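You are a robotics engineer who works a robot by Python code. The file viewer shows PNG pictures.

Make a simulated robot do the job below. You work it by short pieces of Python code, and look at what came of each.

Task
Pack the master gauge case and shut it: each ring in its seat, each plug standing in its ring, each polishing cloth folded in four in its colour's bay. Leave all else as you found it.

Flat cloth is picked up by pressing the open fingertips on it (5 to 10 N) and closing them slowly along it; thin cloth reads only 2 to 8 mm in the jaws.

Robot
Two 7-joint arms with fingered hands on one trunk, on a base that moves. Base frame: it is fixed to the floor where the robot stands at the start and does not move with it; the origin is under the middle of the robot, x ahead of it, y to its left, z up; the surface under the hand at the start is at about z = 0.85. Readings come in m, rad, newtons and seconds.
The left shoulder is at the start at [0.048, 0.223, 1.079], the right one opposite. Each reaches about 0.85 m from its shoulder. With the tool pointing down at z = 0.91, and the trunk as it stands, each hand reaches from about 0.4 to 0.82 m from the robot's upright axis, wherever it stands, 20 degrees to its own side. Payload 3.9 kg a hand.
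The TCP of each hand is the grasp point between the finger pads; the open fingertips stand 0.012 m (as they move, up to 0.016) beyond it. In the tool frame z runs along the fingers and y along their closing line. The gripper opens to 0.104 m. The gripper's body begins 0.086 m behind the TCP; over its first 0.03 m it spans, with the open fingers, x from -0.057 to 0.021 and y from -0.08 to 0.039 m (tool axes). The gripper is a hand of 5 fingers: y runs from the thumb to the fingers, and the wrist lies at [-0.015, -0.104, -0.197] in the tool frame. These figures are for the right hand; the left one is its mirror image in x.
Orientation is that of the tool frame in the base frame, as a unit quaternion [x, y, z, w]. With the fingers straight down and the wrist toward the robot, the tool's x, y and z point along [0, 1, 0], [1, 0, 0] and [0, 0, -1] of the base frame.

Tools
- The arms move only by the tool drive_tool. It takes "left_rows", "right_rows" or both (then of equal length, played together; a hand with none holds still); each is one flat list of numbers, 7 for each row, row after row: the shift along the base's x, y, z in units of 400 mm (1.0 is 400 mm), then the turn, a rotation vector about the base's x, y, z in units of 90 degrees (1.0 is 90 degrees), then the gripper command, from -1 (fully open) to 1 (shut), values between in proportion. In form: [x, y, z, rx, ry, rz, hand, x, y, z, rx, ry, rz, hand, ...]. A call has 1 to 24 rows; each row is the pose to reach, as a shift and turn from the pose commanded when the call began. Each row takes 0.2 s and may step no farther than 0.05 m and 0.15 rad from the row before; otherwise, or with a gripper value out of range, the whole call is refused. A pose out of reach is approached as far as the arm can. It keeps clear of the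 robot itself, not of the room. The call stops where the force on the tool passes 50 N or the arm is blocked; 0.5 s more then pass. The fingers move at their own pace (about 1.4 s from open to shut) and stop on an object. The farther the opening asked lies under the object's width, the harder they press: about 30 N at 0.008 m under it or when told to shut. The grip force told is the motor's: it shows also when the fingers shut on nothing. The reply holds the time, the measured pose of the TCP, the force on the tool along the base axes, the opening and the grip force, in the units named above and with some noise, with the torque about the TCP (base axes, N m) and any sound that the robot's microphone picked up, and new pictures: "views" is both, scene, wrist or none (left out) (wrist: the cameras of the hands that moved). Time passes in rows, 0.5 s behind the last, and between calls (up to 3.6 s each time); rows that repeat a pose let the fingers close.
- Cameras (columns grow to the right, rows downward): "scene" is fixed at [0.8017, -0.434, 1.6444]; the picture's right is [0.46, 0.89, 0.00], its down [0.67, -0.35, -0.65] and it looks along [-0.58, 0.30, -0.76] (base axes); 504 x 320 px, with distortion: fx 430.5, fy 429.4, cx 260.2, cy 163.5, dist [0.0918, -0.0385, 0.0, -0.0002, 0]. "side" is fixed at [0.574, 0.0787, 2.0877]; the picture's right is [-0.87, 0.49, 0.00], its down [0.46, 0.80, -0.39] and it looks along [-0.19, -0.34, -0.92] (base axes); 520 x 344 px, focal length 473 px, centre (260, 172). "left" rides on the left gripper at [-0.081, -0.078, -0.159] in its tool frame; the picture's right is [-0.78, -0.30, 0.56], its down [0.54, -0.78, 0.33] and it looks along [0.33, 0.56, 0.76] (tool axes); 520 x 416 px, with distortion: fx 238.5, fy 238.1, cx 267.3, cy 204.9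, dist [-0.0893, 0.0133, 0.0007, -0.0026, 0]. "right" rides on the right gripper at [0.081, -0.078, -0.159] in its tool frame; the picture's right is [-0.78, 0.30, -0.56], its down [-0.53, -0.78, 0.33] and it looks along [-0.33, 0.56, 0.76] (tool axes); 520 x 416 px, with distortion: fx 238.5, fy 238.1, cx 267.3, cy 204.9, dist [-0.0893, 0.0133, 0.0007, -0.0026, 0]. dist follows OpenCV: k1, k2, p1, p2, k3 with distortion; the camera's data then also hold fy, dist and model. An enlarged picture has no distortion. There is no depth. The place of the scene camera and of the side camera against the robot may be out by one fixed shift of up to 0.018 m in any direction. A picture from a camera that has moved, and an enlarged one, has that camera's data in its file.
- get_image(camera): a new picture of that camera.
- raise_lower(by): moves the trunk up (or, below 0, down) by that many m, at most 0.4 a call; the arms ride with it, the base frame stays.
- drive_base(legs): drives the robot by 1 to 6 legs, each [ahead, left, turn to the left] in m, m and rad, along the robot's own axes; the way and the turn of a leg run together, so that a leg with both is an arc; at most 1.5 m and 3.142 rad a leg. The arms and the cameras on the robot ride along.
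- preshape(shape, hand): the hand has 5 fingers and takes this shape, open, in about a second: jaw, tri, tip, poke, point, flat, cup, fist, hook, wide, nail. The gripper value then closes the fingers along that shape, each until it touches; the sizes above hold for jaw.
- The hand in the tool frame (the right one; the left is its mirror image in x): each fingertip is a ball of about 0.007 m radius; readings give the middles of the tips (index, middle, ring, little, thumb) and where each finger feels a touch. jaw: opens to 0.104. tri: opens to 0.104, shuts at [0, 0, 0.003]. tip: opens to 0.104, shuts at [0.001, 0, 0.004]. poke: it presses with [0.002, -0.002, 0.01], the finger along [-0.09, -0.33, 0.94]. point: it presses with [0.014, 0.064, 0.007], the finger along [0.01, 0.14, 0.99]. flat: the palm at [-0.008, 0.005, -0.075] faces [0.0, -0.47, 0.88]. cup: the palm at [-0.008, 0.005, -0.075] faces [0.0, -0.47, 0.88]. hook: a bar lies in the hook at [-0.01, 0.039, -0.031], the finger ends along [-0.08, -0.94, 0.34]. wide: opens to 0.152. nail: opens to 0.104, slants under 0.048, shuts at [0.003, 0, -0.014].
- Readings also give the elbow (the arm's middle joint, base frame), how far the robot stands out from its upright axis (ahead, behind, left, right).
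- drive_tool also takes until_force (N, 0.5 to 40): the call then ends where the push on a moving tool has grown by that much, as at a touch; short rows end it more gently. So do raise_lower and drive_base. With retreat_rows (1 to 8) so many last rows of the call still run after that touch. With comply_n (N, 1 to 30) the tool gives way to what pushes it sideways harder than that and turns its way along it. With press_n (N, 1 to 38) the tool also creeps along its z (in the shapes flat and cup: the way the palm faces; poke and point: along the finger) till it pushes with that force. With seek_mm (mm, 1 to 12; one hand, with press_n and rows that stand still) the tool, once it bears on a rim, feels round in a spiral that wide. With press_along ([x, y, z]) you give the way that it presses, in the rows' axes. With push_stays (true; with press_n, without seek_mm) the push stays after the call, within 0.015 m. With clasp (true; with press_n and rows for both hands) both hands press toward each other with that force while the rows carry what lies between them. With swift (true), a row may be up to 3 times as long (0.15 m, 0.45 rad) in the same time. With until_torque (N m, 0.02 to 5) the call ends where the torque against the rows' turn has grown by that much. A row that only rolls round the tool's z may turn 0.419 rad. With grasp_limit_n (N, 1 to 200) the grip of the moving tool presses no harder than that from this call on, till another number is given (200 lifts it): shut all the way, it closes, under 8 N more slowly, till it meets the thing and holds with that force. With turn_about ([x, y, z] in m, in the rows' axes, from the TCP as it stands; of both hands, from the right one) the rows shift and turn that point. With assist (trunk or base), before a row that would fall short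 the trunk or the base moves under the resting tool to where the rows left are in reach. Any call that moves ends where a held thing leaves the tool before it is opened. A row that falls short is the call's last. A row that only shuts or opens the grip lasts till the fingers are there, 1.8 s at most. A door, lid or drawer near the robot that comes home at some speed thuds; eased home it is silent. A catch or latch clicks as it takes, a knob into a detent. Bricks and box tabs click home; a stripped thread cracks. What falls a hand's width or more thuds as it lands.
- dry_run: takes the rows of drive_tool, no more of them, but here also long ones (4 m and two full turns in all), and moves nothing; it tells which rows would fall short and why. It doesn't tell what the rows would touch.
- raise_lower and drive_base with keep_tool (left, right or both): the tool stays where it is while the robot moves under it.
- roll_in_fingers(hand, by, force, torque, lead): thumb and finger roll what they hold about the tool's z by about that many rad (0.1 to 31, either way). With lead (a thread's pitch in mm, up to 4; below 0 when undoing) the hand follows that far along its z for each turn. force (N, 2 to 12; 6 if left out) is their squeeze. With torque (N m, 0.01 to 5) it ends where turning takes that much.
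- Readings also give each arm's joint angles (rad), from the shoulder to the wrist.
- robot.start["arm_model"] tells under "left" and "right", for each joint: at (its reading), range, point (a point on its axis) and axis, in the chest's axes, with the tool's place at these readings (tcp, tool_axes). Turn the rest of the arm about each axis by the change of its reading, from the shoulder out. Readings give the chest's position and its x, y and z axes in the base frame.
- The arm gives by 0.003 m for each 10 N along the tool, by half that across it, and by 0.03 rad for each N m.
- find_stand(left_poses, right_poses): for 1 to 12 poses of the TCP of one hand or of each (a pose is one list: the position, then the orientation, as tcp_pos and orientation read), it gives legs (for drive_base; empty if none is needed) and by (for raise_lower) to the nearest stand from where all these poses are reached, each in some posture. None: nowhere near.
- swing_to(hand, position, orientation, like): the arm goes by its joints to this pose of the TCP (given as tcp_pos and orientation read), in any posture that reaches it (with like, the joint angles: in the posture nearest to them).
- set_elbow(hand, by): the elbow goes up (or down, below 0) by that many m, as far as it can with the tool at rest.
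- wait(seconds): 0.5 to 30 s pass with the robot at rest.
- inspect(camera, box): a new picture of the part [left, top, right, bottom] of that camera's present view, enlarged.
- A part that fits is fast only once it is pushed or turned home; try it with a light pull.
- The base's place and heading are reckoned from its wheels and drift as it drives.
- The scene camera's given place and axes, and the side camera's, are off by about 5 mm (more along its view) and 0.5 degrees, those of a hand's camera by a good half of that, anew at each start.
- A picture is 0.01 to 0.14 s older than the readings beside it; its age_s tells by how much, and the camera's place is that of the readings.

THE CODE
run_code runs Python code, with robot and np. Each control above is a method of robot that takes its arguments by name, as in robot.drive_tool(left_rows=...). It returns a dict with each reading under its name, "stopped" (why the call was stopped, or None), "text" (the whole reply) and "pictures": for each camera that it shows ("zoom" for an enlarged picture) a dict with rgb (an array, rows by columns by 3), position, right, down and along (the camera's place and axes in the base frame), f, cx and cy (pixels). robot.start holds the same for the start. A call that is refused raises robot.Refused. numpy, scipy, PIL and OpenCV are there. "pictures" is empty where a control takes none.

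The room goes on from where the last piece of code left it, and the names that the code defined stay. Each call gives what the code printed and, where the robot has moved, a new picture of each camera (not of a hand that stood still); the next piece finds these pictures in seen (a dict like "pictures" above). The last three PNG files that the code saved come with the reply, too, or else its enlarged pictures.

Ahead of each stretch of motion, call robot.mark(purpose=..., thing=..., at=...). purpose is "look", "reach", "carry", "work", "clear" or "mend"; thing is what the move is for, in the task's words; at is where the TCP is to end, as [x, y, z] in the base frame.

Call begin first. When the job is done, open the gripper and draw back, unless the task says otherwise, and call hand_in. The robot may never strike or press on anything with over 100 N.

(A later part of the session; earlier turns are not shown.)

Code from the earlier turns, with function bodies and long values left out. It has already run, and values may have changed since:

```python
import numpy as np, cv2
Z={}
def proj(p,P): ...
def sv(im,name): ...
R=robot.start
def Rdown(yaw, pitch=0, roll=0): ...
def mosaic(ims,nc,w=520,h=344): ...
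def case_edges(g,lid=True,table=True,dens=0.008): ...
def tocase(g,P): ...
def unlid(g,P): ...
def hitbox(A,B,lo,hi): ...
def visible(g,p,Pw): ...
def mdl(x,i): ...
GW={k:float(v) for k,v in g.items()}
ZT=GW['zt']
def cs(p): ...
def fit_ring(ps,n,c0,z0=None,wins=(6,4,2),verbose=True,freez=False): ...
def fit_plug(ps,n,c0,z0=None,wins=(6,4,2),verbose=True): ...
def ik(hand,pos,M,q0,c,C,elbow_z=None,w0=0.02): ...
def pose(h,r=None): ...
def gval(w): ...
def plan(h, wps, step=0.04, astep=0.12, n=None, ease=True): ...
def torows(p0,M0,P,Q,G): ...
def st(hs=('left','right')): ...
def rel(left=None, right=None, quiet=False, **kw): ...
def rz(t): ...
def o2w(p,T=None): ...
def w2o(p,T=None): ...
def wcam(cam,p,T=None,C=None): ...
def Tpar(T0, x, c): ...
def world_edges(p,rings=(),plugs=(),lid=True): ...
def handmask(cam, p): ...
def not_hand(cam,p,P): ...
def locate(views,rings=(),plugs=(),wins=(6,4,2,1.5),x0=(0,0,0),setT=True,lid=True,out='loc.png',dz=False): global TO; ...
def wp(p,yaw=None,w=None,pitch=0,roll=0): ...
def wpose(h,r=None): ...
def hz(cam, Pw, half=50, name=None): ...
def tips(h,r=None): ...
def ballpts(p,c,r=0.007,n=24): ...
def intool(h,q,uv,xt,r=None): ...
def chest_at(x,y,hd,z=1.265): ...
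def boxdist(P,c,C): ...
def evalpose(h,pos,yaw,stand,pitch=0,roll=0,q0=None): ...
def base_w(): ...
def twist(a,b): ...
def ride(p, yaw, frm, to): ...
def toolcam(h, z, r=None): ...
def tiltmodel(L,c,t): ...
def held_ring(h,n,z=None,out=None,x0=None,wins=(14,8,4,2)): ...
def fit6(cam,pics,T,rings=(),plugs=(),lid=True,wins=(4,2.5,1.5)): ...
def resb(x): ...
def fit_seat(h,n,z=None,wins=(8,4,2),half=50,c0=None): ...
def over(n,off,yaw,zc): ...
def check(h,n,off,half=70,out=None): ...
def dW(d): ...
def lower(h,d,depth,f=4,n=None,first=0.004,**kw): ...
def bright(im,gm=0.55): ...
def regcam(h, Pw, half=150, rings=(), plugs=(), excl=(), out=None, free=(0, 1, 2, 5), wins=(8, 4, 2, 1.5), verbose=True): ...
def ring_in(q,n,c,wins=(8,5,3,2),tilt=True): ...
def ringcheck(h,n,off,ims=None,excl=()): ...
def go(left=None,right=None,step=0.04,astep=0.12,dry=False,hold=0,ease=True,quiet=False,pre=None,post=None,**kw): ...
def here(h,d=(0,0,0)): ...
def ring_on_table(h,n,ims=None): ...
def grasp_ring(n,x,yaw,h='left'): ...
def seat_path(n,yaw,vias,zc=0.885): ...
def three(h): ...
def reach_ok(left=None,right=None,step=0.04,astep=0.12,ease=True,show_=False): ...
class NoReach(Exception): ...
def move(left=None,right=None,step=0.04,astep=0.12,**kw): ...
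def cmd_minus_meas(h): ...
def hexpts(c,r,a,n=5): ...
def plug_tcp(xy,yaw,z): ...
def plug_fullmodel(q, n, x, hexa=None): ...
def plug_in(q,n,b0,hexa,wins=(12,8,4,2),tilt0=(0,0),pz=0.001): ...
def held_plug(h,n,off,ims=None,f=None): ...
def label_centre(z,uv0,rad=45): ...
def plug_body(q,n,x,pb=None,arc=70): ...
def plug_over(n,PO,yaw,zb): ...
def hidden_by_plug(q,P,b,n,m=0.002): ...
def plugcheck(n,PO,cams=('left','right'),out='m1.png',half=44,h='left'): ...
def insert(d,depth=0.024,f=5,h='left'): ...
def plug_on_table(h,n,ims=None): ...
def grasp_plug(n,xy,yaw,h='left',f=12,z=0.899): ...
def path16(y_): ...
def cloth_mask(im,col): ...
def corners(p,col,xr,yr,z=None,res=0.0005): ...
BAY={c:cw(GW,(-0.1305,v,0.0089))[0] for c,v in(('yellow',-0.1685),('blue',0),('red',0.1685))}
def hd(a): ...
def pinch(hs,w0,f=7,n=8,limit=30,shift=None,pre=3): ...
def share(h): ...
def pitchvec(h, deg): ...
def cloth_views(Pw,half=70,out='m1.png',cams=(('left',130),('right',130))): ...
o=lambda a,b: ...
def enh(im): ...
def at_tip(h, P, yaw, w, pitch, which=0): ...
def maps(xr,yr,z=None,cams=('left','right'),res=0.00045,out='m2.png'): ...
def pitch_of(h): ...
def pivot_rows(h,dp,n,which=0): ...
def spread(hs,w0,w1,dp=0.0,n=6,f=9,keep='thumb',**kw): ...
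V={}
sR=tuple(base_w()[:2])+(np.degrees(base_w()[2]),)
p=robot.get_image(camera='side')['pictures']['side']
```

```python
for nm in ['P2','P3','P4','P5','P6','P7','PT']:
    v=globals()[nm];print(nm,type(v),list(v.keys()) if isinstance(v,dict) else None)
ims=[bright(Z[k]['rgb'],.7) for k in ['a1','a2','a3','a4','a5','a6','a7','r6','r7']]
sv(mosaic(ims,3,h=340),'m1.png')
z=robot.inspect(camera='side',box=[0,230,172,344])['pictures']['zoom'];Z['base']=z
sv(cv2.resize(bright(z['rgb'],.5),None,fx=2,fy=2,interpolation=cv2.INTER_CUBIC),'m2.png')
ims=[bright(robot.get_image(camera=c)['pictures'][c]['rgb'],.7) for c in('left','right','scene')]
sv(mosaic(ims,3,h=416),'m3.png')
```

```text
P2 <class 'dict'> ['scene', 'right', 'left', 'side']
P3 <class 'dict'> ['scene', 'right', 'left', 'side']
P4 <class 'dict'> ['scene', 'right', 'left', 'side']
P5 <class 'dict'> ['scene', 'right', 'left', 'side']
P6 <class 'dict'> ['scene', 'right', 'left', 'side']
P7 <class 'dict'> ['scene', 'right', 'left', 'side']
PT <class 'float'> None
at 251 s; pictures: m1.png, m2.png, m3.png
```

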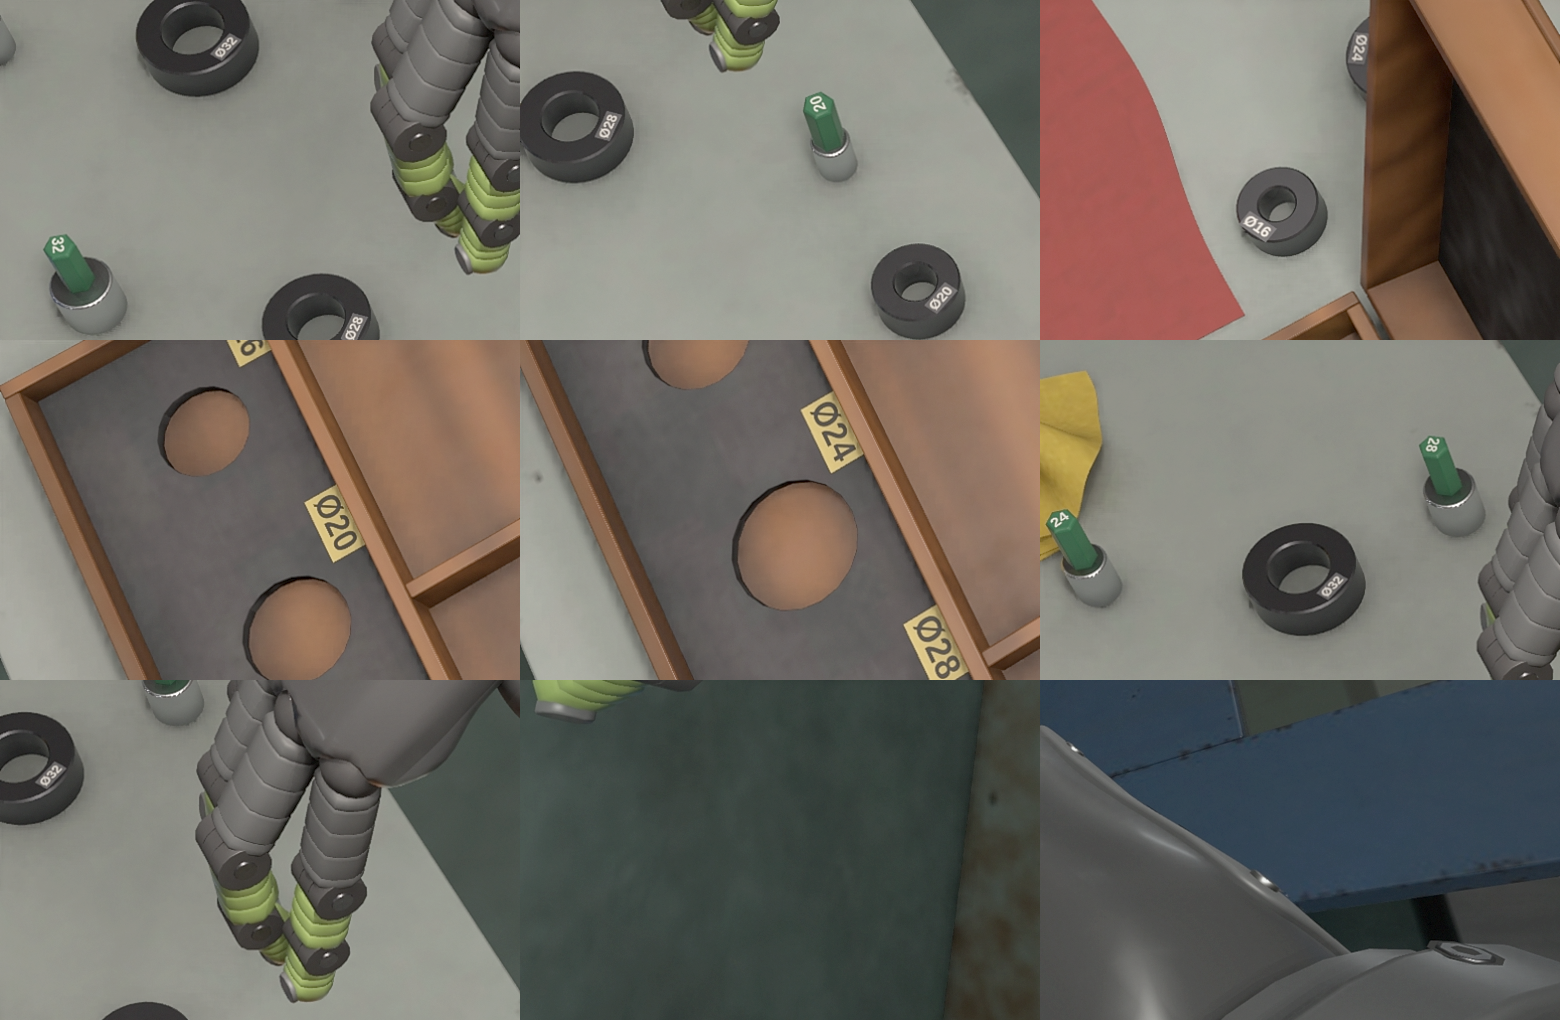

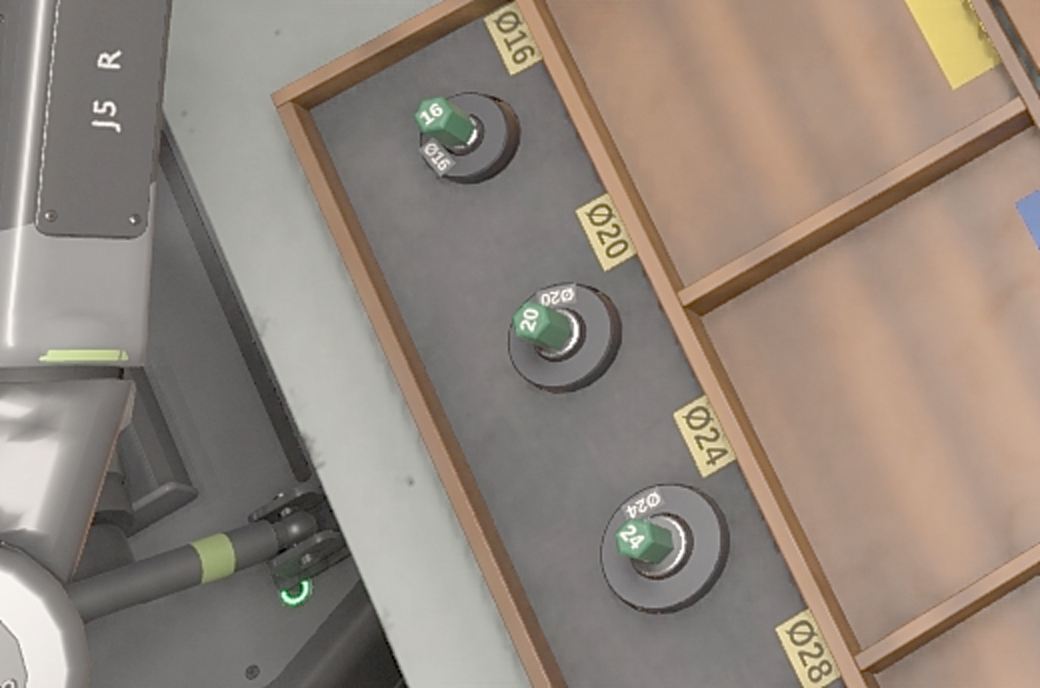

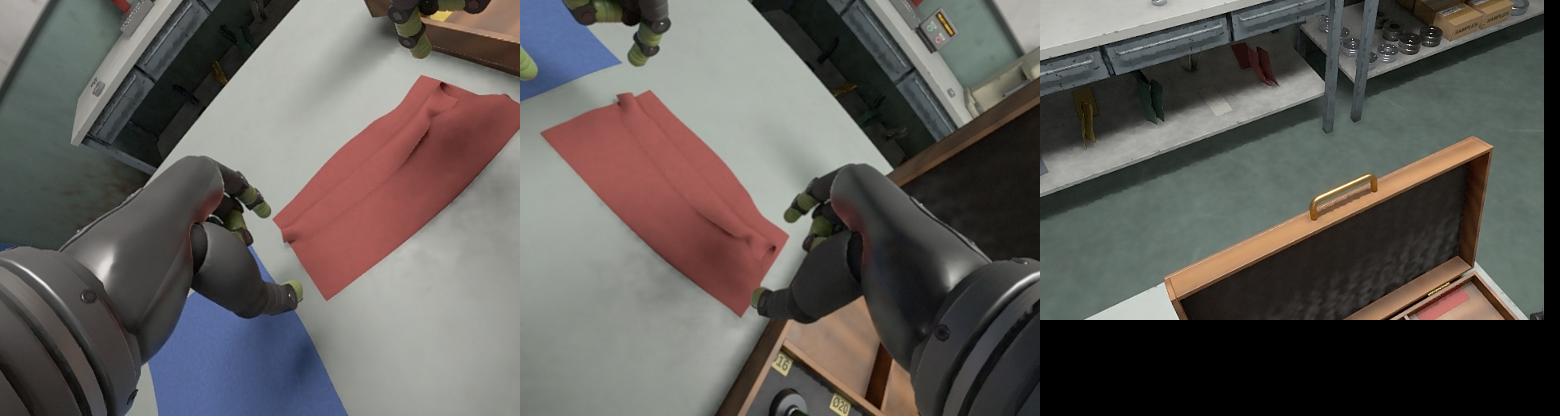

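```python
print(Rdown(180,0,20).round(2))
def score(poses,stand):
    out=[]
    for h,pos,yaw,roll in poses:
        e=evalpose(h,pos,yaw,stand,0,roll);out.append((e['err'],e['ext'],e['self'],e['lim']))
    out=np.array(out);return out[:,0].max(),out[:,1].max(),out[:,1].min(),out[:,2].min(),out[:,3].min()
b=BAY['red'];print(b)
def optS(b,near,sg):
    P=[]
    for s,z in((-0.065*sg,0.995),(0.065*sg,0.89)):
        for h,yaw in(('left',90),('right',270)):
            P.append((h,[b[0]+(0.056 if h==near else -0.056),b[1]+s,z],yaw,0))
    return P
def optP(b,ro=22):
    P=[]
    for s,z in((-0.06,0.995),(0.065,0.89)):
        P+=[('left',[b[0]+s,b[1]-0.056,z],180,RS*ro),('right',[b[0]+s,b[1]+0.056,z],180,-RS*ro)]
    return P
# sign of roll: left hand must lean its top toward -y => tool z gets +y
RS=1 if Rdown(180,0,20)[1,2]>0 else -1;print('RS',RS)
for stand in[(1.25,-0.627,182),(1.2,-0.52,165),(1.15,-0.46,160),(1.15,-0.46,145),(1.11,-0.40,160),(1.11,-0.40,145),(1.11,-0.40,175)]:
    print(stand,'leg',round(np.hypot(stand[0]-1.41,stand[1]+.17),2),'corner',round(np.hypot(stand[0]-1.35,stand[1]+.2),2))
    for nm,P in(('S rightnear +',optS(b,'right',1)),('S rightnear -',optS(b,'right',-1)),('S leftnear -',optS(b,'left',-1)),('P',optP(b))):
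        print('   ',nm,np.round(score(P,stand),3))
```

```text
[[-0.   -1.   -0.  ]
 [-0.94  0.   -0.34]
 [ 0.34  0.   -0.94]]
[ 0.69493537 -0.04581884  0.85861892]
RS -1
(1.25, -0.627, 182) leg 0.48 corner 0.44
    S rightnear + [0.391 0.631 0.6   0.066 0.   ]
    S rightnear - [0.375 0.631 0.595 0.067 0.   ]
    S leftnear - [0.333 0.631 0.58  0.064 0.   ]
    P [0.249 0.631 0.585 0.057 0.   ]
(1.2, -0.52, 165) leg 0.41 corner 0.35
    S rightnear + [0.196 0.631 0.596 0.071 0.   ]
    S rightnear - [0.175 0.631 0.618 0.072 0.   ]
    S leftnear - [0.133 0.631 0.611 0.071 0.   ]
    P [0.053 0.631 0.59  0.065 0.   ]
(1.15, -0.46, 160) leg 0.39 corner 0.33
    S rightnear + [0.105 0.631 0.543 0.072 0.   ]
    S rightnear - [0.085 0.631 0.567 0.075 0.   ]
    S leftnear - [0.05  0.631 0.586 0.077 0.   ]
    P [0.    0.597 0.532 0.067 0.16 ]
(1.15, -0.46, 145) leg 0.39 corner 0.33
    S rightnear + [0.056 0.631 0.579 0.083 0.09 ]
    S rightnear - [0.037 0.631 0.601 0.088 0.1  ]
    S leftnear - [0.09  0.631 0.536 0.085 0.09 ]
    P [0.016 0.631 0.512 0.094 0.1  ]
(1.11, -0.4, 160) leg 0.38 corner 0.31
    S rightnear + [0.043 0.629 0.482 0.072 0.   ]
    S rightnear - [0.026 0.628 0.509 0.078 0.   ]
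    S leftnear - [0.005 0.631 0.518 0.075 0.02 ]
    P [0.    0.531 0.468 0.075 0.33 ]
(1.11, -0.4, 145) leg 0.38 corner 0.31
    S rightnear + [0.001 0.629 0.509 0.089 0.19 ]
    S rightnear - [0.    0.608 0.534 0.105 0.16 ]
    S leftnear - [0.045 0.631 0.468 0.089 0.1  ]
    P [0.    0.587 0.45  0.101 0.37 ]
(1.11, -0.4, 175) leg 0.38 corner 0.31
    S rightnear + [0.102 0.616 0.427 0.068 0.   ]
    S rightnear - [0.086 0.624 0.457 0.071 0.   ]
    S leftnear - [0.057 0.585 0.554 0.075 0.   ]
    P [0.    0.559 0.425 0.051 0.09 ]
at 251 s; pictures: none, as the robot has not moved
```

```python
def dr(left=None,right=None,n=6):
    W={h:w for h,w in (('left',left),('right',right)) if w is not None}
    PL_={h:plan(h,w,0.04,0.12,n=n,ease=False) for h,w in W.items()}
    return robot.dry_run(**{h+'_rows':torows(*pose(h),*PL_[h]) for h in W})['text'].split('\nleft fingertips')[0].split('\nright fingertips')[0]
for sp in(0.112,0.10,0.08):
    for ro in(0,10,15,20,25):
        t=dr([wp([0.76,-0.63-sp/2,0.90],180,0.04,0,-ro)],[wp([0.76,-0.63+sp/2,0.90],180,0.04,0,ro)])
        print('P',sp,ro,t[:200])
for sp in(0.112,0.09):
    for sg in(1,-1):
        t=dr([wp([0.76+sg*sp/2,-0.75,0.90],130,0.04),wp([0.76+sg*sp/2,-0.63,0.90],90,0.04)],[wp([0.76-sg*sp/2,-0.52,0.90],230,0.04),wp([0.76-sg*sp/2,-0.63,0.90],270,0.04)],n=10)
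        print('S',sp,sg,t[:200])
```

```text
P 0.112 0 every row is in reach
P 0.112 10 every row is in reach
P 0.112 15 every row is in reach
P 0.112 20 every row is in reach
P 0.112 25 every row is in reach
P 0.1 0 every row is in reach
P 0.1 10 every row is in reach
P 0.1 15 every row is in reach
P 0.1 20 every row is in reach
P 0.1 25 every row is in reach
P 0.08 0 every row is in reach
P 0.08 10 every row is in reach
P 0.08 15 every row is in reach
P 0.08 20 every row is in reach
P 0.08 25 every row is in reach
S 0.112 1 every row is in reach
S 0.112 -1 every row is in reach
S 0.09 1 every row is in reach
S 0.09 -1 every row is in reach
at 251 s; pictures: scene, side
```

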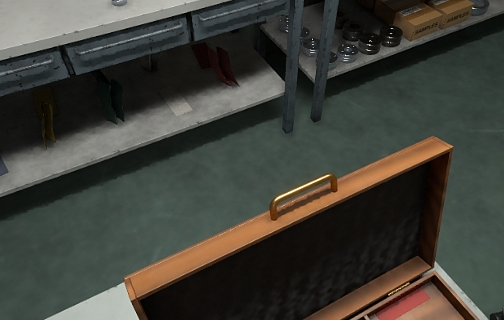

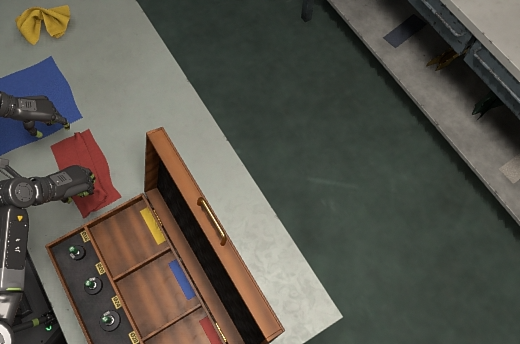

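```python
def handballs(h,w=0.0):
    B=[]
    def chain(P,n=3):
        P=np.array(P,float)
        for a,b in zip(P[:-1],P[1:]):
            for t in np.linspace(0,1,n,endpoint=False):B.append(a+(b-a)*t)
        B.append(P[-1])
    u=w/2
    chain([(0,.007+u,.004,.007),(.002,.024+.8*u,-.014,.009),(.007,.036+.5*u,-.04,.011),(.011,.026,-.085,.013)])
    for x,dz in((-.009,0),(-.027,-.006),(-.044,-.012)):
        chain([(x*.85,-.005,-.047+dz*1.3,.007),(x*.95,.012,-.036+dz,.009),(x,.032,-.046+dz,.011),(x,.026,-.087+dz*.5,.013)])
    for x in(.005,-.018,-.041):chain([(x,.02,-.092,.016),(x,-.025,-.125,.019),(x*.7-.005,-.065,-.16,.024)],4)
    chain([(0,-.007-u,.003,.007),(0,-.03-.6*u,-.022,.011),(0,-.05-.2*u,-.06,.014),(0,-.052,-.11,.02)])
    B.append(np.array((-.015,-.08,-.175,.038)));B.append(np.array((-.015,-.104,-.197,.045)))
    chain([(.03,-.092,-.185,.012),(.07,-.09,-.18,.012)]);B.append(np.array((.085,-.085,-.168,.03)))
    B=np.array(B)
    if h=='left':B[:,0]*=-1
    return B
def balls_w(h,p,M,w=0.0):
    B=handballs(h,w);return np.array(p)+B[:,:3]@M.T,B[:,3]
def hh(pl,Ml,pr,Mr,w=0.0):
    A,ra=balls_w('left',pl,Ml,w);B,rb=balls_w('right',pr,Mr,w)
    return (np.linalg.norm(A[:,None]-B[None],axis=2)-ra[:,None]-rb[None]).min()
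ims=[]
for cam,P_,hf in(('side',here('right',(0.05,0,0.1)),70),('side',here('left',(0.05,0,0.1)),70)):
    z=hz(cam,P_,hf);q=wcam(cam,z);im=cv2.resize(bright(z['rgb'],.6),None,fx=1.5,fy=1.5)
    for h in('left','right'):
        A,ra=balls_w(h,*wpose(h),0.06);uv=proj(q,A);d=(A-q['position'])@q['along']
        for (u,v),r_,dd in zip(uv,ra,d):cv2.circle(im,(int(u*1.5),int(v*1.5)),int(1.5*q['f']*r_/dd),(255,255,0),1)
    ims.append(im)
sv(np.hstack(ims),'m1.png')
for nm,(pl,yl,rl,pr,yr,rr) in {'P20':((0,-.056,0),170,-20,(0,.056,0),190,20),'P25':((0,-.056,0),180,-25,(0,.056,0),180,25),'P15':((0,-.056,0),165,-15,(0,.056,0),195,15),
  'S':((-.056,0,0),90,0,(.056,0,0),270,0),'S10':((-.056,0,0),100,0,(.056,0,0),260,0),'S r15':((-.056,0,0),90,15,(.056,0,0),270,-15),'S r-15':((-.056,0,0),90,-15,(.056,0,0),270,15),'S 75':((-.056,0,0),75,0,(.056,0,0),255,0),'S 60':((-.056,0,0),60,0,(.056,0,0),240,0),'S 105':((-.056,0,0),105,0,(.056,0,0),285,0)}.items():
    print(nm,[round(hh(pl,Rdown(yl,0,rl),pr,Rdown(yr,0,rr),w),3) for w in(0.042,0)],Rdown(yl,0,rl)[:,2].round(2),Rdown(yr,0,rr)[:,2].round(2))
```

```text
P20 [np.float64(0.037), np.float64(0.037)] [ 0.06  0.34 -0.94] [ 0.06 -0.34 -0.94]
P25 [np.float64(0.04), np.float64(0.04)] [ 0.    0.42 -0.91] [-0.   -0.42 -0.91]
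P15 [np.float64(0.021), np.float64(0.021)] [ 0.07  0.25 -0.97] [ 0.07 -0.25 -0.97]
S [np.float64(0.031), np.float64(0.031)] [ 0.  0. -1.] [ 0.  0. -1.]
S10 [np.float64(0.031), np.float64(0.031)] [ 0.  0. -1.] [ 0.  0. -1.]
S r15 [np.float64(0.027), np.float64(0.027)] [-0.26  0.   -0.97] [-0.26  0.   -0.97]
S r-15 [np.float64(0.025), np.float64(0.025)] [ 0.26 -0.   -0.97] [ 0.26 -0.   -0.97]
S 75 [np.float64(0.029), np.float64(0.029)] [ 0.  0. -1.] [ 0.  0. -1.]
S 60 [np.float64(0.017), np.float64(0.017)] [ 0.  0. -1.] [ 0.  0. -1.]
S 105 [np.float64(0.026), np.float64(0.026)] [ 0.  0. -1.] [ 0.  0. -1.]
at 251 s; pictures: m1.png
```

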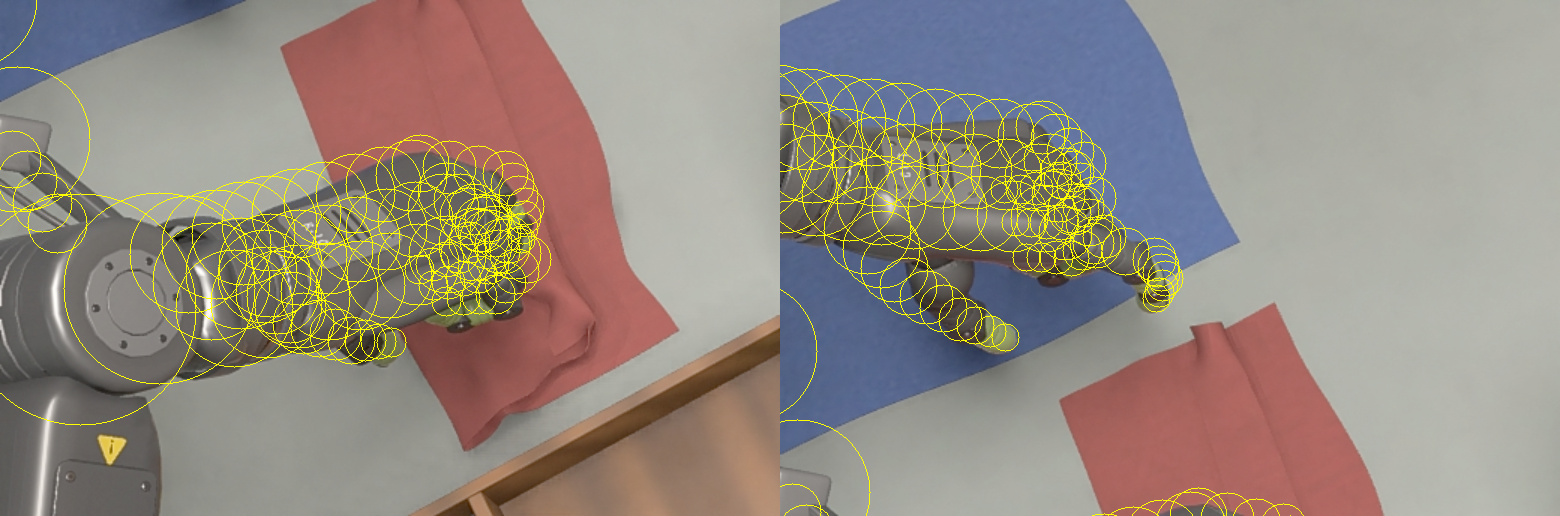

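```python
print(GW)
def optS(b,near,sg,ro=0,yl=90,yr=270,sp=0.112):
    P=[]
    for s,z in((-0.06*sg,0.995),(0.062*sg,0.89)):
        for h,yaw,r_ in(('left',yl,ro),('right',yr,-ro)):
            P.append((h,[b[0]+(sp/2 if h==near else -sp/2),b[1]+s,z],yaw,r_))
    return P
for stand in[(1.2,-0.52,160),(1.2,-0.52,145),(1.15,-0.46,160),(1.15,-0.46,150),(1.15,-0.46,140),(1.12,-0.43,150)]:
    print(stand)
    for near in('right','left'):
        for ro in(15,25):
            print('   ',near,ro,np.round(score(optS(BAY['red'],near,-1,ro,90,260),stand),3))
```

```text
{'X': 0.8297709149623558, 'Y': -0.21086996785484927, 'psi': 0.025994830236840145, 'zt': 0.849718923273249, 'uf': 0.06372312042138221, 'ub': -0.2178612579330947, 'vh': 0.2560934805030809, 'ud': -0.04617873947612799, 'vb': 0.08423120532549537, 'hw': 0.03540688827385802, 'hf': 0.01710316545871686, 'sp': 0.09970473727708268, 'al': 1.8300257205243264, 'hl': 0.03988889547830646, 'hu': -0.22143247510973835, 'hz': 0.035051556137897025, 't': 0.006272723966762863, 'tf': 0.11602750848967056, 'tn': -0.5009479894033523, 'tl': 0.2930805029397194, 'tpsi': -0.0006634830286484406, 'tr': -1.153, 'tr_ok': True}
(1.2, -0.52, 160)
    right 15 [0.134 0.631 0.578 0.072 0.   ]
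    right 25 [0.126 0.63  0.552 0.071 0.   ]
    left 15 [0.096 0.631 0.613 0.071 0.   ]
    left 25 [0.091 0.631 0.609 0.069 0.   ]
(1.2, -0.52, 145)
    right 15 [0.08  0.631 0.63  0.083 0.06 ]
    right 25 [0.068 0.631 0.606 0.081 0.03 ]
    left 15 [0.1   0.631 0.587 0.078 0.   ]
    left 25 [0.081 0.631 0.575 0.077 0.   ]
(1.15, -0.46, 160)
    right 15 [0.065 0.625 0.508 0.077 0.   ]
    right 25 [0.056 0.621 0.483 0.077 0.   ]
    left 15 [0.035 0.631 0.562 0.077 0.   ]
    left 25 [0.033 0.61  0.55  0.076 0.   ]
(1.15, -0.46, 150)
    right 15 [0.028 0.631 0.544 0.078 0.   ]
    right 25 [0.017 0.63  0.518 0.078 0.   ]
    left 15 [0.032 0.631 0.531 0.079 0.04 ]
    left 25 [0.012 0.631 0.52  0.081 0.06 ]
(1.15, -0.46, 140)
    right 15 [0.001 0.629 0.554 0.096 0.2  ]
    right 25 [0.    0.614 0.539 0.103 0.3  ]
    left 15 [0.059 0.631 0.498 0.089 0.09 ]
    left 25 [0.039 0.631 0.488 0.09  0.1  ]
(1.12, -0.43, 150)
    right 15 [0.    0.624 0.506 0.084 0.09 ]
    right 25 [0.    0.609 0.48  0.09  0.17 ]
    left 15 [0.003 0.631 0.493 0.092 0.14 ]
    left 25 [0.    0.606 0.484 0.092 0.19 ]
at 251 s; pictures: none, as the robot has not moved
```

```python
stand=base_w();stand=(stand[0],stand[1],np.degrees(stand[2]));print(stand)
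w0=0.032
TL=at_tip('left',[0.785,-0.746,ZT+0.0095],150,w0,-0.6,4);TR=at_tip('right',[0.784,-0.507,ZT+0.0095],218,w0,-0.6,4);print(TL,TR,np.linalg.norm(TL-TR))
C=np.array([0.785,-0.635]);th=30;u=hd(th);d=hd(th-90);half=0.108
for nm,s,z,yl,yr in(('touch',-0.06,0.975,108,168),('end',0.05,0.865,105,168)):
    c=C+s*d
    for h,sg,y_ in(('left',-1,yl),('right',1,yr)):
        p=np.r_[c+sg*half*u,z];print(nm,h,p.round(3),evalpose(h,p,y_,stand))
for h,sg,y_,r_ in(('left',-1,200,-20),('right',1,220,20)):
    p=np.r_[C+sg*0.056*hd(th+90),0.862];print('fold2',h,p.round(3),evalpose(h,p,y_,stand,0,r_))
```

```text
(np.float64(1.2497725803670372), np.float64(-0.6271937946318846), np.float64(182.0138039925723))
[ 0.76445959 -0.73414099  0.86177069] [ 0.76530994 -0.52160227  0.86177069] 0.21254041761552236
touch left [ 0.661 -0.637  0.975] {'q': array([ 1.17,  0.13, -0.98,  0.89,  1.35, -1.2 , -0.75]), 'err': np.float64(0.0001), 'ext': np.float64(0.586), 'self': np.float64(0.121), 'lim': np.float64(0.53), 'elbow': array([ 0.94, -0.89,  1.15])}
touch right [ 0.849 -0.529  0.975] {'q': array([ 0.98,  0.62, -1.27,  2.21,  0.48, -1.83,  1.55]), 'err': np.float64(0.0), 'ext': np.float64(0.321), 'self': np.float64(0.157), 'lim': np.float64(0.18), 'elbow': array([ 0.99, -0.24,  1.12])}
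end left [ 0.716 -0.732  0.865] {'q': array([ 0.92,  0.4 , -1.  ,  1.11,  1.42, -1.1 , -0.92]), 'err': np.float64(0.0001), 'ext': np.float64(0.557), 'self': np.float64(0.138), 'lim': np.float64(0.8), 'elbow': array([ 1.  , -0.97,  1.09])}
end right [ 0.904 -0.624  0.865] {'q': array([ 0.71,  0.32, -1.43,  1.99,  0.11, -1.83,  1.65]), 'err': np.float64(0.0), 'ext': np.float64(0.376), 'self': np.float64(0.116), 'lim': np.float64(0.18), 'elbow': array([ 1.02, -0.33,  1.03])}
fold2 left [ 0.813 -0.683  0.862] {'q': array([ 0.65,  0.5 , -1.23,  1.89,  0.13, -1.33,  1.71]), 'err': np.float64(0.0), 'ext': np.float64(0.401), 'self': np.float64(0.141), 'lim': np.float64(0.62), 'elbow': array([ 1.07, -1.  ,  1.03])}
fold2 right [ 0.757 -0.587  0.862] {'q': array([ 0.85,  0.57, -1.16,  1.43,  1.29, -0.8 ,  0.08]), 'err': np.float64(0.0001), 'ext': np.float64(0.503), 'self': np.float64(0.15), 'lim': np.float64(0.97), 'elbow': array([ 1.01, -0.25,  1.08])}
at 251 s; pictures: none, as the robot has not moved
```

```python
robot.mark(purpose='mend',thing='red polishing cloth',at=w2o(TR).tolist())
up=np.array([0,0,1.])
move([wp(TL+0.025*up,150,w0,-0.6),wp(TL+0.0025*up,150,w0,-0.6)],[wp(TR+0.025*up,218,w0,-0.6),wp(TR+0.0025*up,218,w0,-0.6)],step=0.025,astep=0.1)
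for h in('left','right'):share(h);print(h,wpose(h)[0].round(4),pitch_of(h))
zs=cloth_views([0.77,-0.63,ZT],75)
sv(mosaic([bright(hz(h,here(h),70)['rgb'],.7) for h in('left','right')],2,h=520),'m2.png')
```

```text
left tcp [ 0.8031 -0.731   0.8647] yaw 147.8 z [ 0.005 -0.004 -1.   ] F [0.0, -1.1, 0.5] w 0.0316 grip 0.1 elbow [1.0764, -1.0346, 1.0762] q [0.806, 0.595, -1.148, 1.667, 0.682, -0.983, 0.464]
right tcp [ 0.8139 -0.5169  0.8621] yaw -144.3 z [ 0.013  0.004 -1.   ] F [0.1, 0.1, 1.1] w 0.0314 grip 0.1 elbow [1.0893, -0.2211, 1.0992] q [0.857, 0.712, -1.232, 1.689, 0.824, -0.873, 0.361]
left joints allow a turn about the tool's z of: [2.269, -1.745] | right joints allow a turn about the tool's z of: [2.967, -2.793] | robot x, y, heading: [1.2943, -0.6449, 3.135] | chest position: [1.3244, -0.6456, 1.2666]
left F tool [ 0.9 -0.6 -0.5] torque tool [-0.019 -0.012 -0.01 ] tips z [0.8608 0.8617] [-0.0005, 0.0229, 0.0038] [0.0006, -0.0245, 0.0032] None
left [ 0.7626 -0.7337  0.8647] -0.35653649723791686
right F tool [-0.  -0.2 -1.1] torque tool [ 0.012 -0.016  0.02 ] tips z [0.858  0.8599] [-0.0002, 0.0213, 0.0038] [-0.0006, -0.0238, 0.0025] None
right [ 0.7644 -0.5194  0.8621] -0.7711581571634881
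at 253 s; pictures: scene, right, left, side, m1.png, m2.png
```

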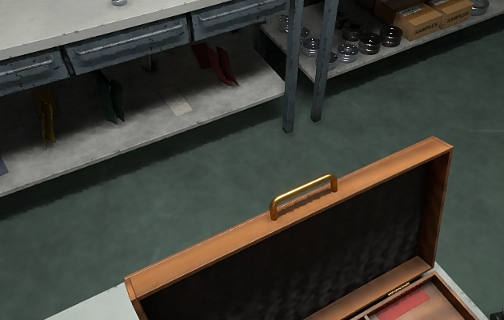

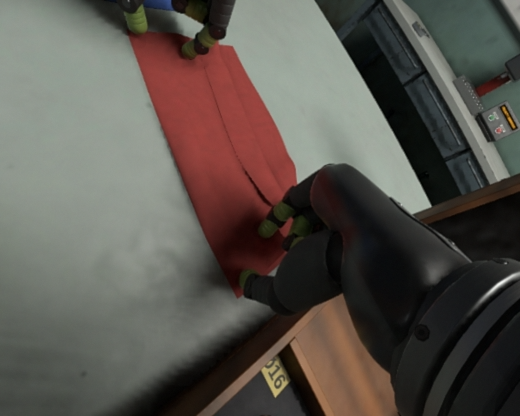

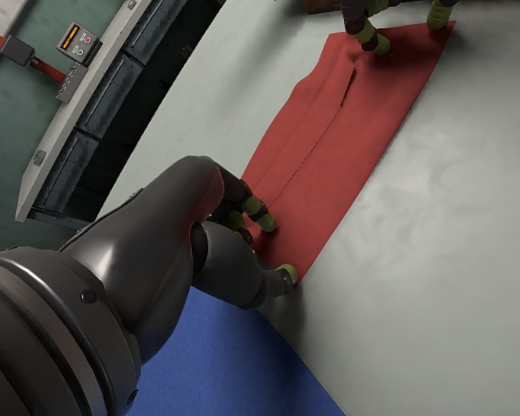

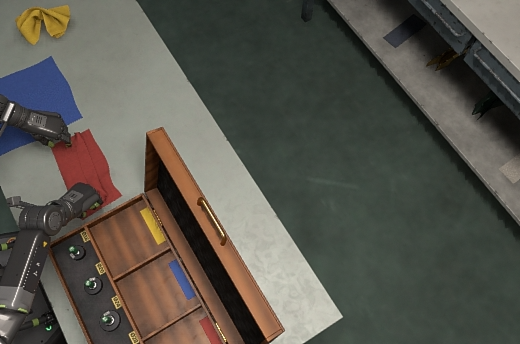

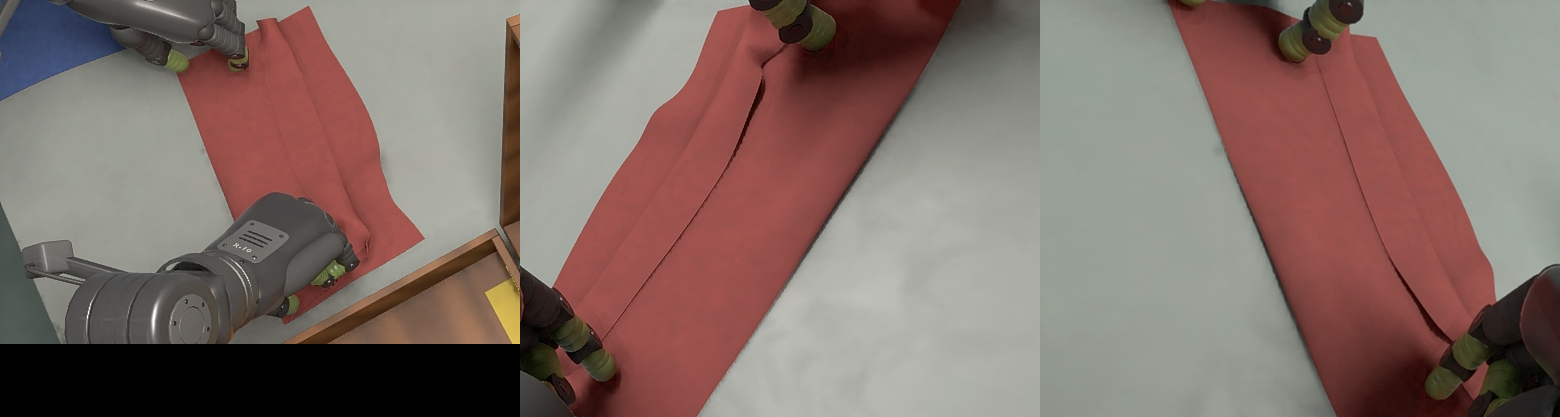

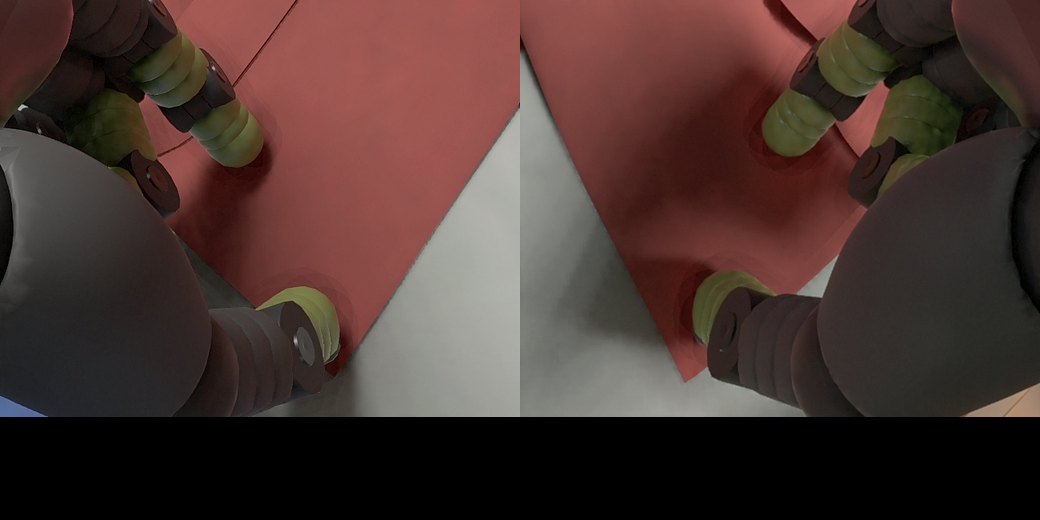

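```python
g0=gval(w0)
rel(left=[(0,0,0,g0)]*4,right=[(0,0,0,g0)]*4,press_n=7,quiet=True)
def tqx(h):
    p,M=pose(h);return (np.array(R[h+'_torque'])@M)[0],(np.array(R[h+'_contact_force'])@M)[2]
for h in('left','right'):share(h);print(h,wpose(h)[0].round(4),pitch_of(h),R[h+'_gripper_width'])
print([l for l in R['text'].split('\n') if 'touch' in l or 'press' in l])
```

```text
left F tool [ 0.1 -0.6 -6.6] torque tool [-0.028 -0.006 -0.03 ] tips z [0.8576 0.8584] [-0.0002, 0.0217, 0.004] [0.0006, -0.0245, 0.0032] None
left [ 0.7611 -0.7349  0.8616] -0.10031544690494745 0.033
right F tool [-0.5 -2.1 -6. ] torque tool [ 0.092 -0.008 -0.01 ] tips z [0.8586 0.8594] [-0.0001, 0.0218, 0.0028] [-0.0006, -0.0238, 0.0025] None
right [ 0.7643 -0.5191  0.8616] -0.6169309242469992 0.0346
[]
at 254 s; pictures: scene, side
```

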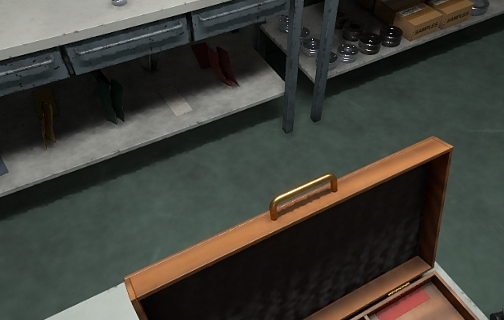

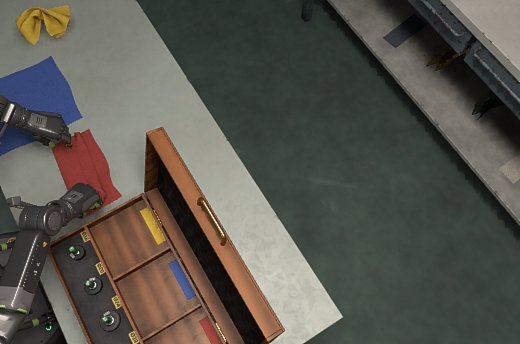

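```python
cl=[(0,0,0,gval(w)) for w in np.linspace(w0,0,8)[1:]]+[(0,0,0,1.0)]
rel(left=cl,right=cl,press_n=8,grasp_limit_n=20)
for h in('left','right'):share(h);print(h,wpose(h)[0].round(4),pitch_of(h),R[h+'_gripper_width'])
zs=cloth_views([0.77,-0.63,ZT],75)
sv(mosaic([bright(hz(h,here(h),60)['rgb'],.7) for h in('left','right')]+[bright(hz(h,here(o_),40)['rgb'],.7) for h,o_ in(('right','left'),('left','right'))],2,h=416),'m2.png')
```

```text
left tcp [ 0.8022 -0.7305  0.8613] yaw 147.6 z [ 0.  0. -1.] F [-0.7, 1.2, 7.2] w 0.005 grip 20.6 elbow [1.0755, -1.0341, 1.0733] q [0.796, 0.588, -1.147, 1.653, 0.674, -0.962, 0.461]
right tcp [ 0.814  -0.5197  0.8606] yaw -144.2 z [ 0.007  0.001 -1.   ] F [0.9, -1.1, 7.4] w 0.011 grip 20.0 elbow [1.0885, -0.2235, 1.101] q [0.852, 0.709, -1.229, 1.681, 0.819, -0.862, 0.36]
left_mean force: [0.6, 1.06, 8.17] | right_mean force: [0.28, -0.97, 7.89] | left joints allow a turn about the tool's z of: [2.094, -2.094] | right joints allow a turn about the tool's z of: [2.967, -2.793] | robot x, y, heading: [1.2943, -0.6449, 3.135] | chest position: [1.3257, -0.6467, 1.2651]
left F tool [-0.6  1.2 -7.2] torque tool [-0.05  -0.004  0.02 ] tips z [0.8595 0.8605] [-0.0014, 0.003, 0.0018] [0.0033, -0.004, 0.0008] None
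left [ 0.7617 -0.7333  0.8613] 0.0 0.005
right F tool [ 1.4 -0.1 -7.4] torque tool [-0.029  0.04  -0.01 ] tips z [0.8584 0.8595] [0.002, 0.0084, 0.0022] [0.0005, -0.005, 0.0011] None
right [ 0.7647 -0.5221  0.8606] -0.3607037603440681 0.011
at 261 s; pictures: scene, right, left, side, m1.png, m2.png
```

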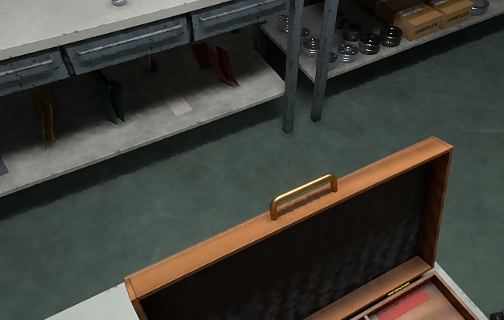

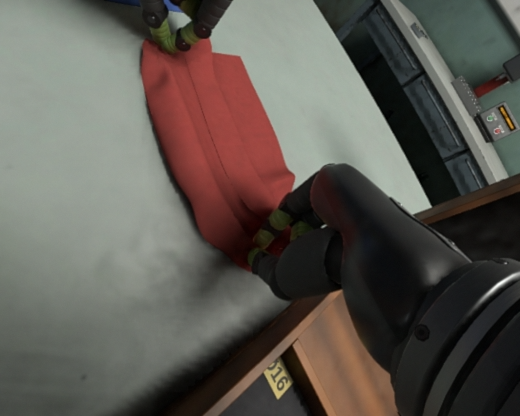

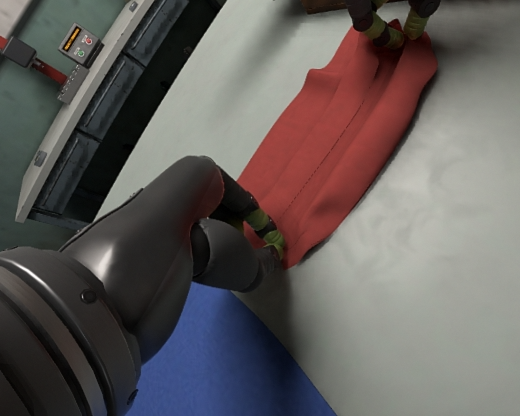

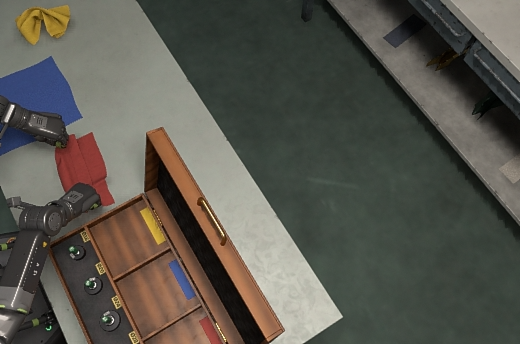

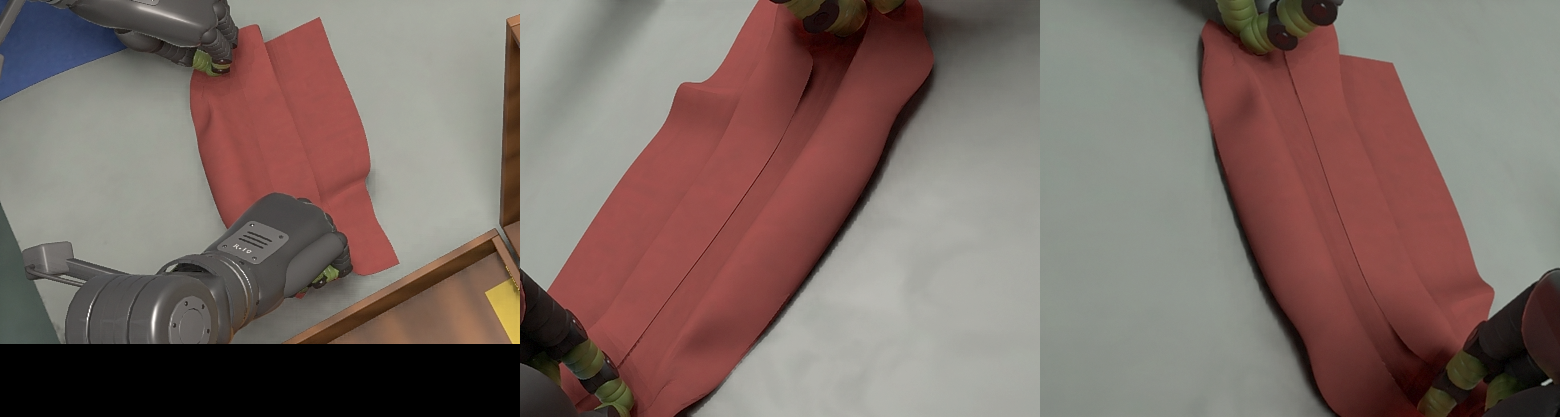

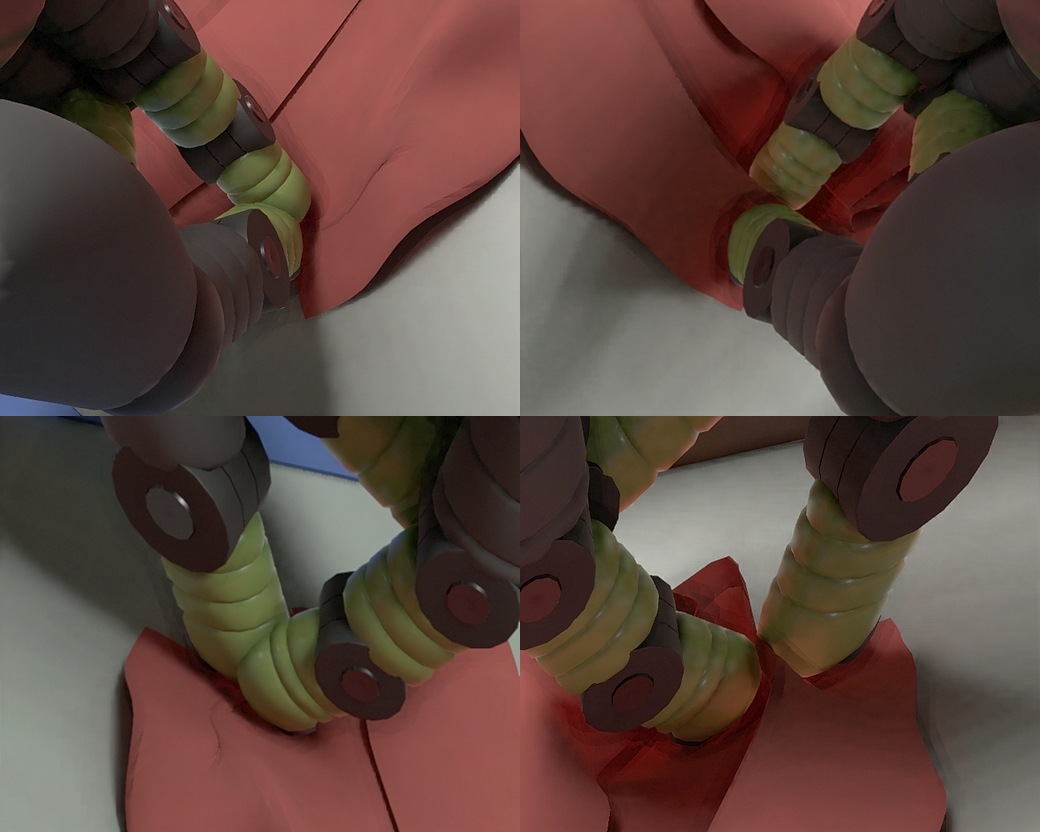

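```python
PL0,PR0=here('left'),here('right')
robot.mark(purpose='mend',thing='red polishing cloth',at=w2o(PR0+[-0.01,0,0.06]).tolist())
go([wp(PL0+[-0.002,0,0.02]),wp(PL0+[-0.01,0,0.06])],[wp(PR0+[-0.002,0,0.02]),wp(PR0+[-0.01,0,0.06])],step=0.015)
zs=cloth_views([0.75,-0.63,ZT+0.02],75,cams=(('left',170),('right',170)))
sv(mosaic([bright(hz(h,here(h),70)['rgb'],.7) for h in('left','right')]+[bright(hz(h,here(o_,(0,0,-0.015)),60)['rgb'],.7) for h,o_ in(('right','left'),('left','right'))],2,h=416),'m2.png')
```

```text
STOPPED: stopped in row 4 (left hand): the held thing left the tool; the commanded pose is now the measured one
left tcp [ 0.8004 -0.7331  0.8737] yaw 147.7 z [ 0.007 -0.005 -1.   ] F [-0.5, 0.8, 0.8] w 0.0002 grip 10.8 elbow [1.073, -1.0358, 1.0818] q [0.815, 0.595, -1.133, 1.676, 0.696, -1.002, 0.457]
right tcp [ 0.8117 -0.5164  0.8749] yaw -144.3 z [ 0.012  0.005 -1.   ] F [-0.5, 0.1, -0.1] w 0.0098 grip 20.2 elbow [1.0895, -0.2176, 1.1068] q [0.869, 0.721, -1.216, 1.705, 0.843, -0.897, 0.353]
left joints allow a turn about the tool's z of: [2.269, -1.745] | right joints allow a turn about the tool's z of: [1.745, -2.967] | robot x, y, heading: [1.2944, -0.6449, 3.135] | chest position: [1.3246, -0.6457, 1.266] | stopped in row 4 (left hand): the held thing left the tool; the commanded pose is now the measured one
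at 262 s; pictures: scene, right, left, side, m1.png, m2.png
```

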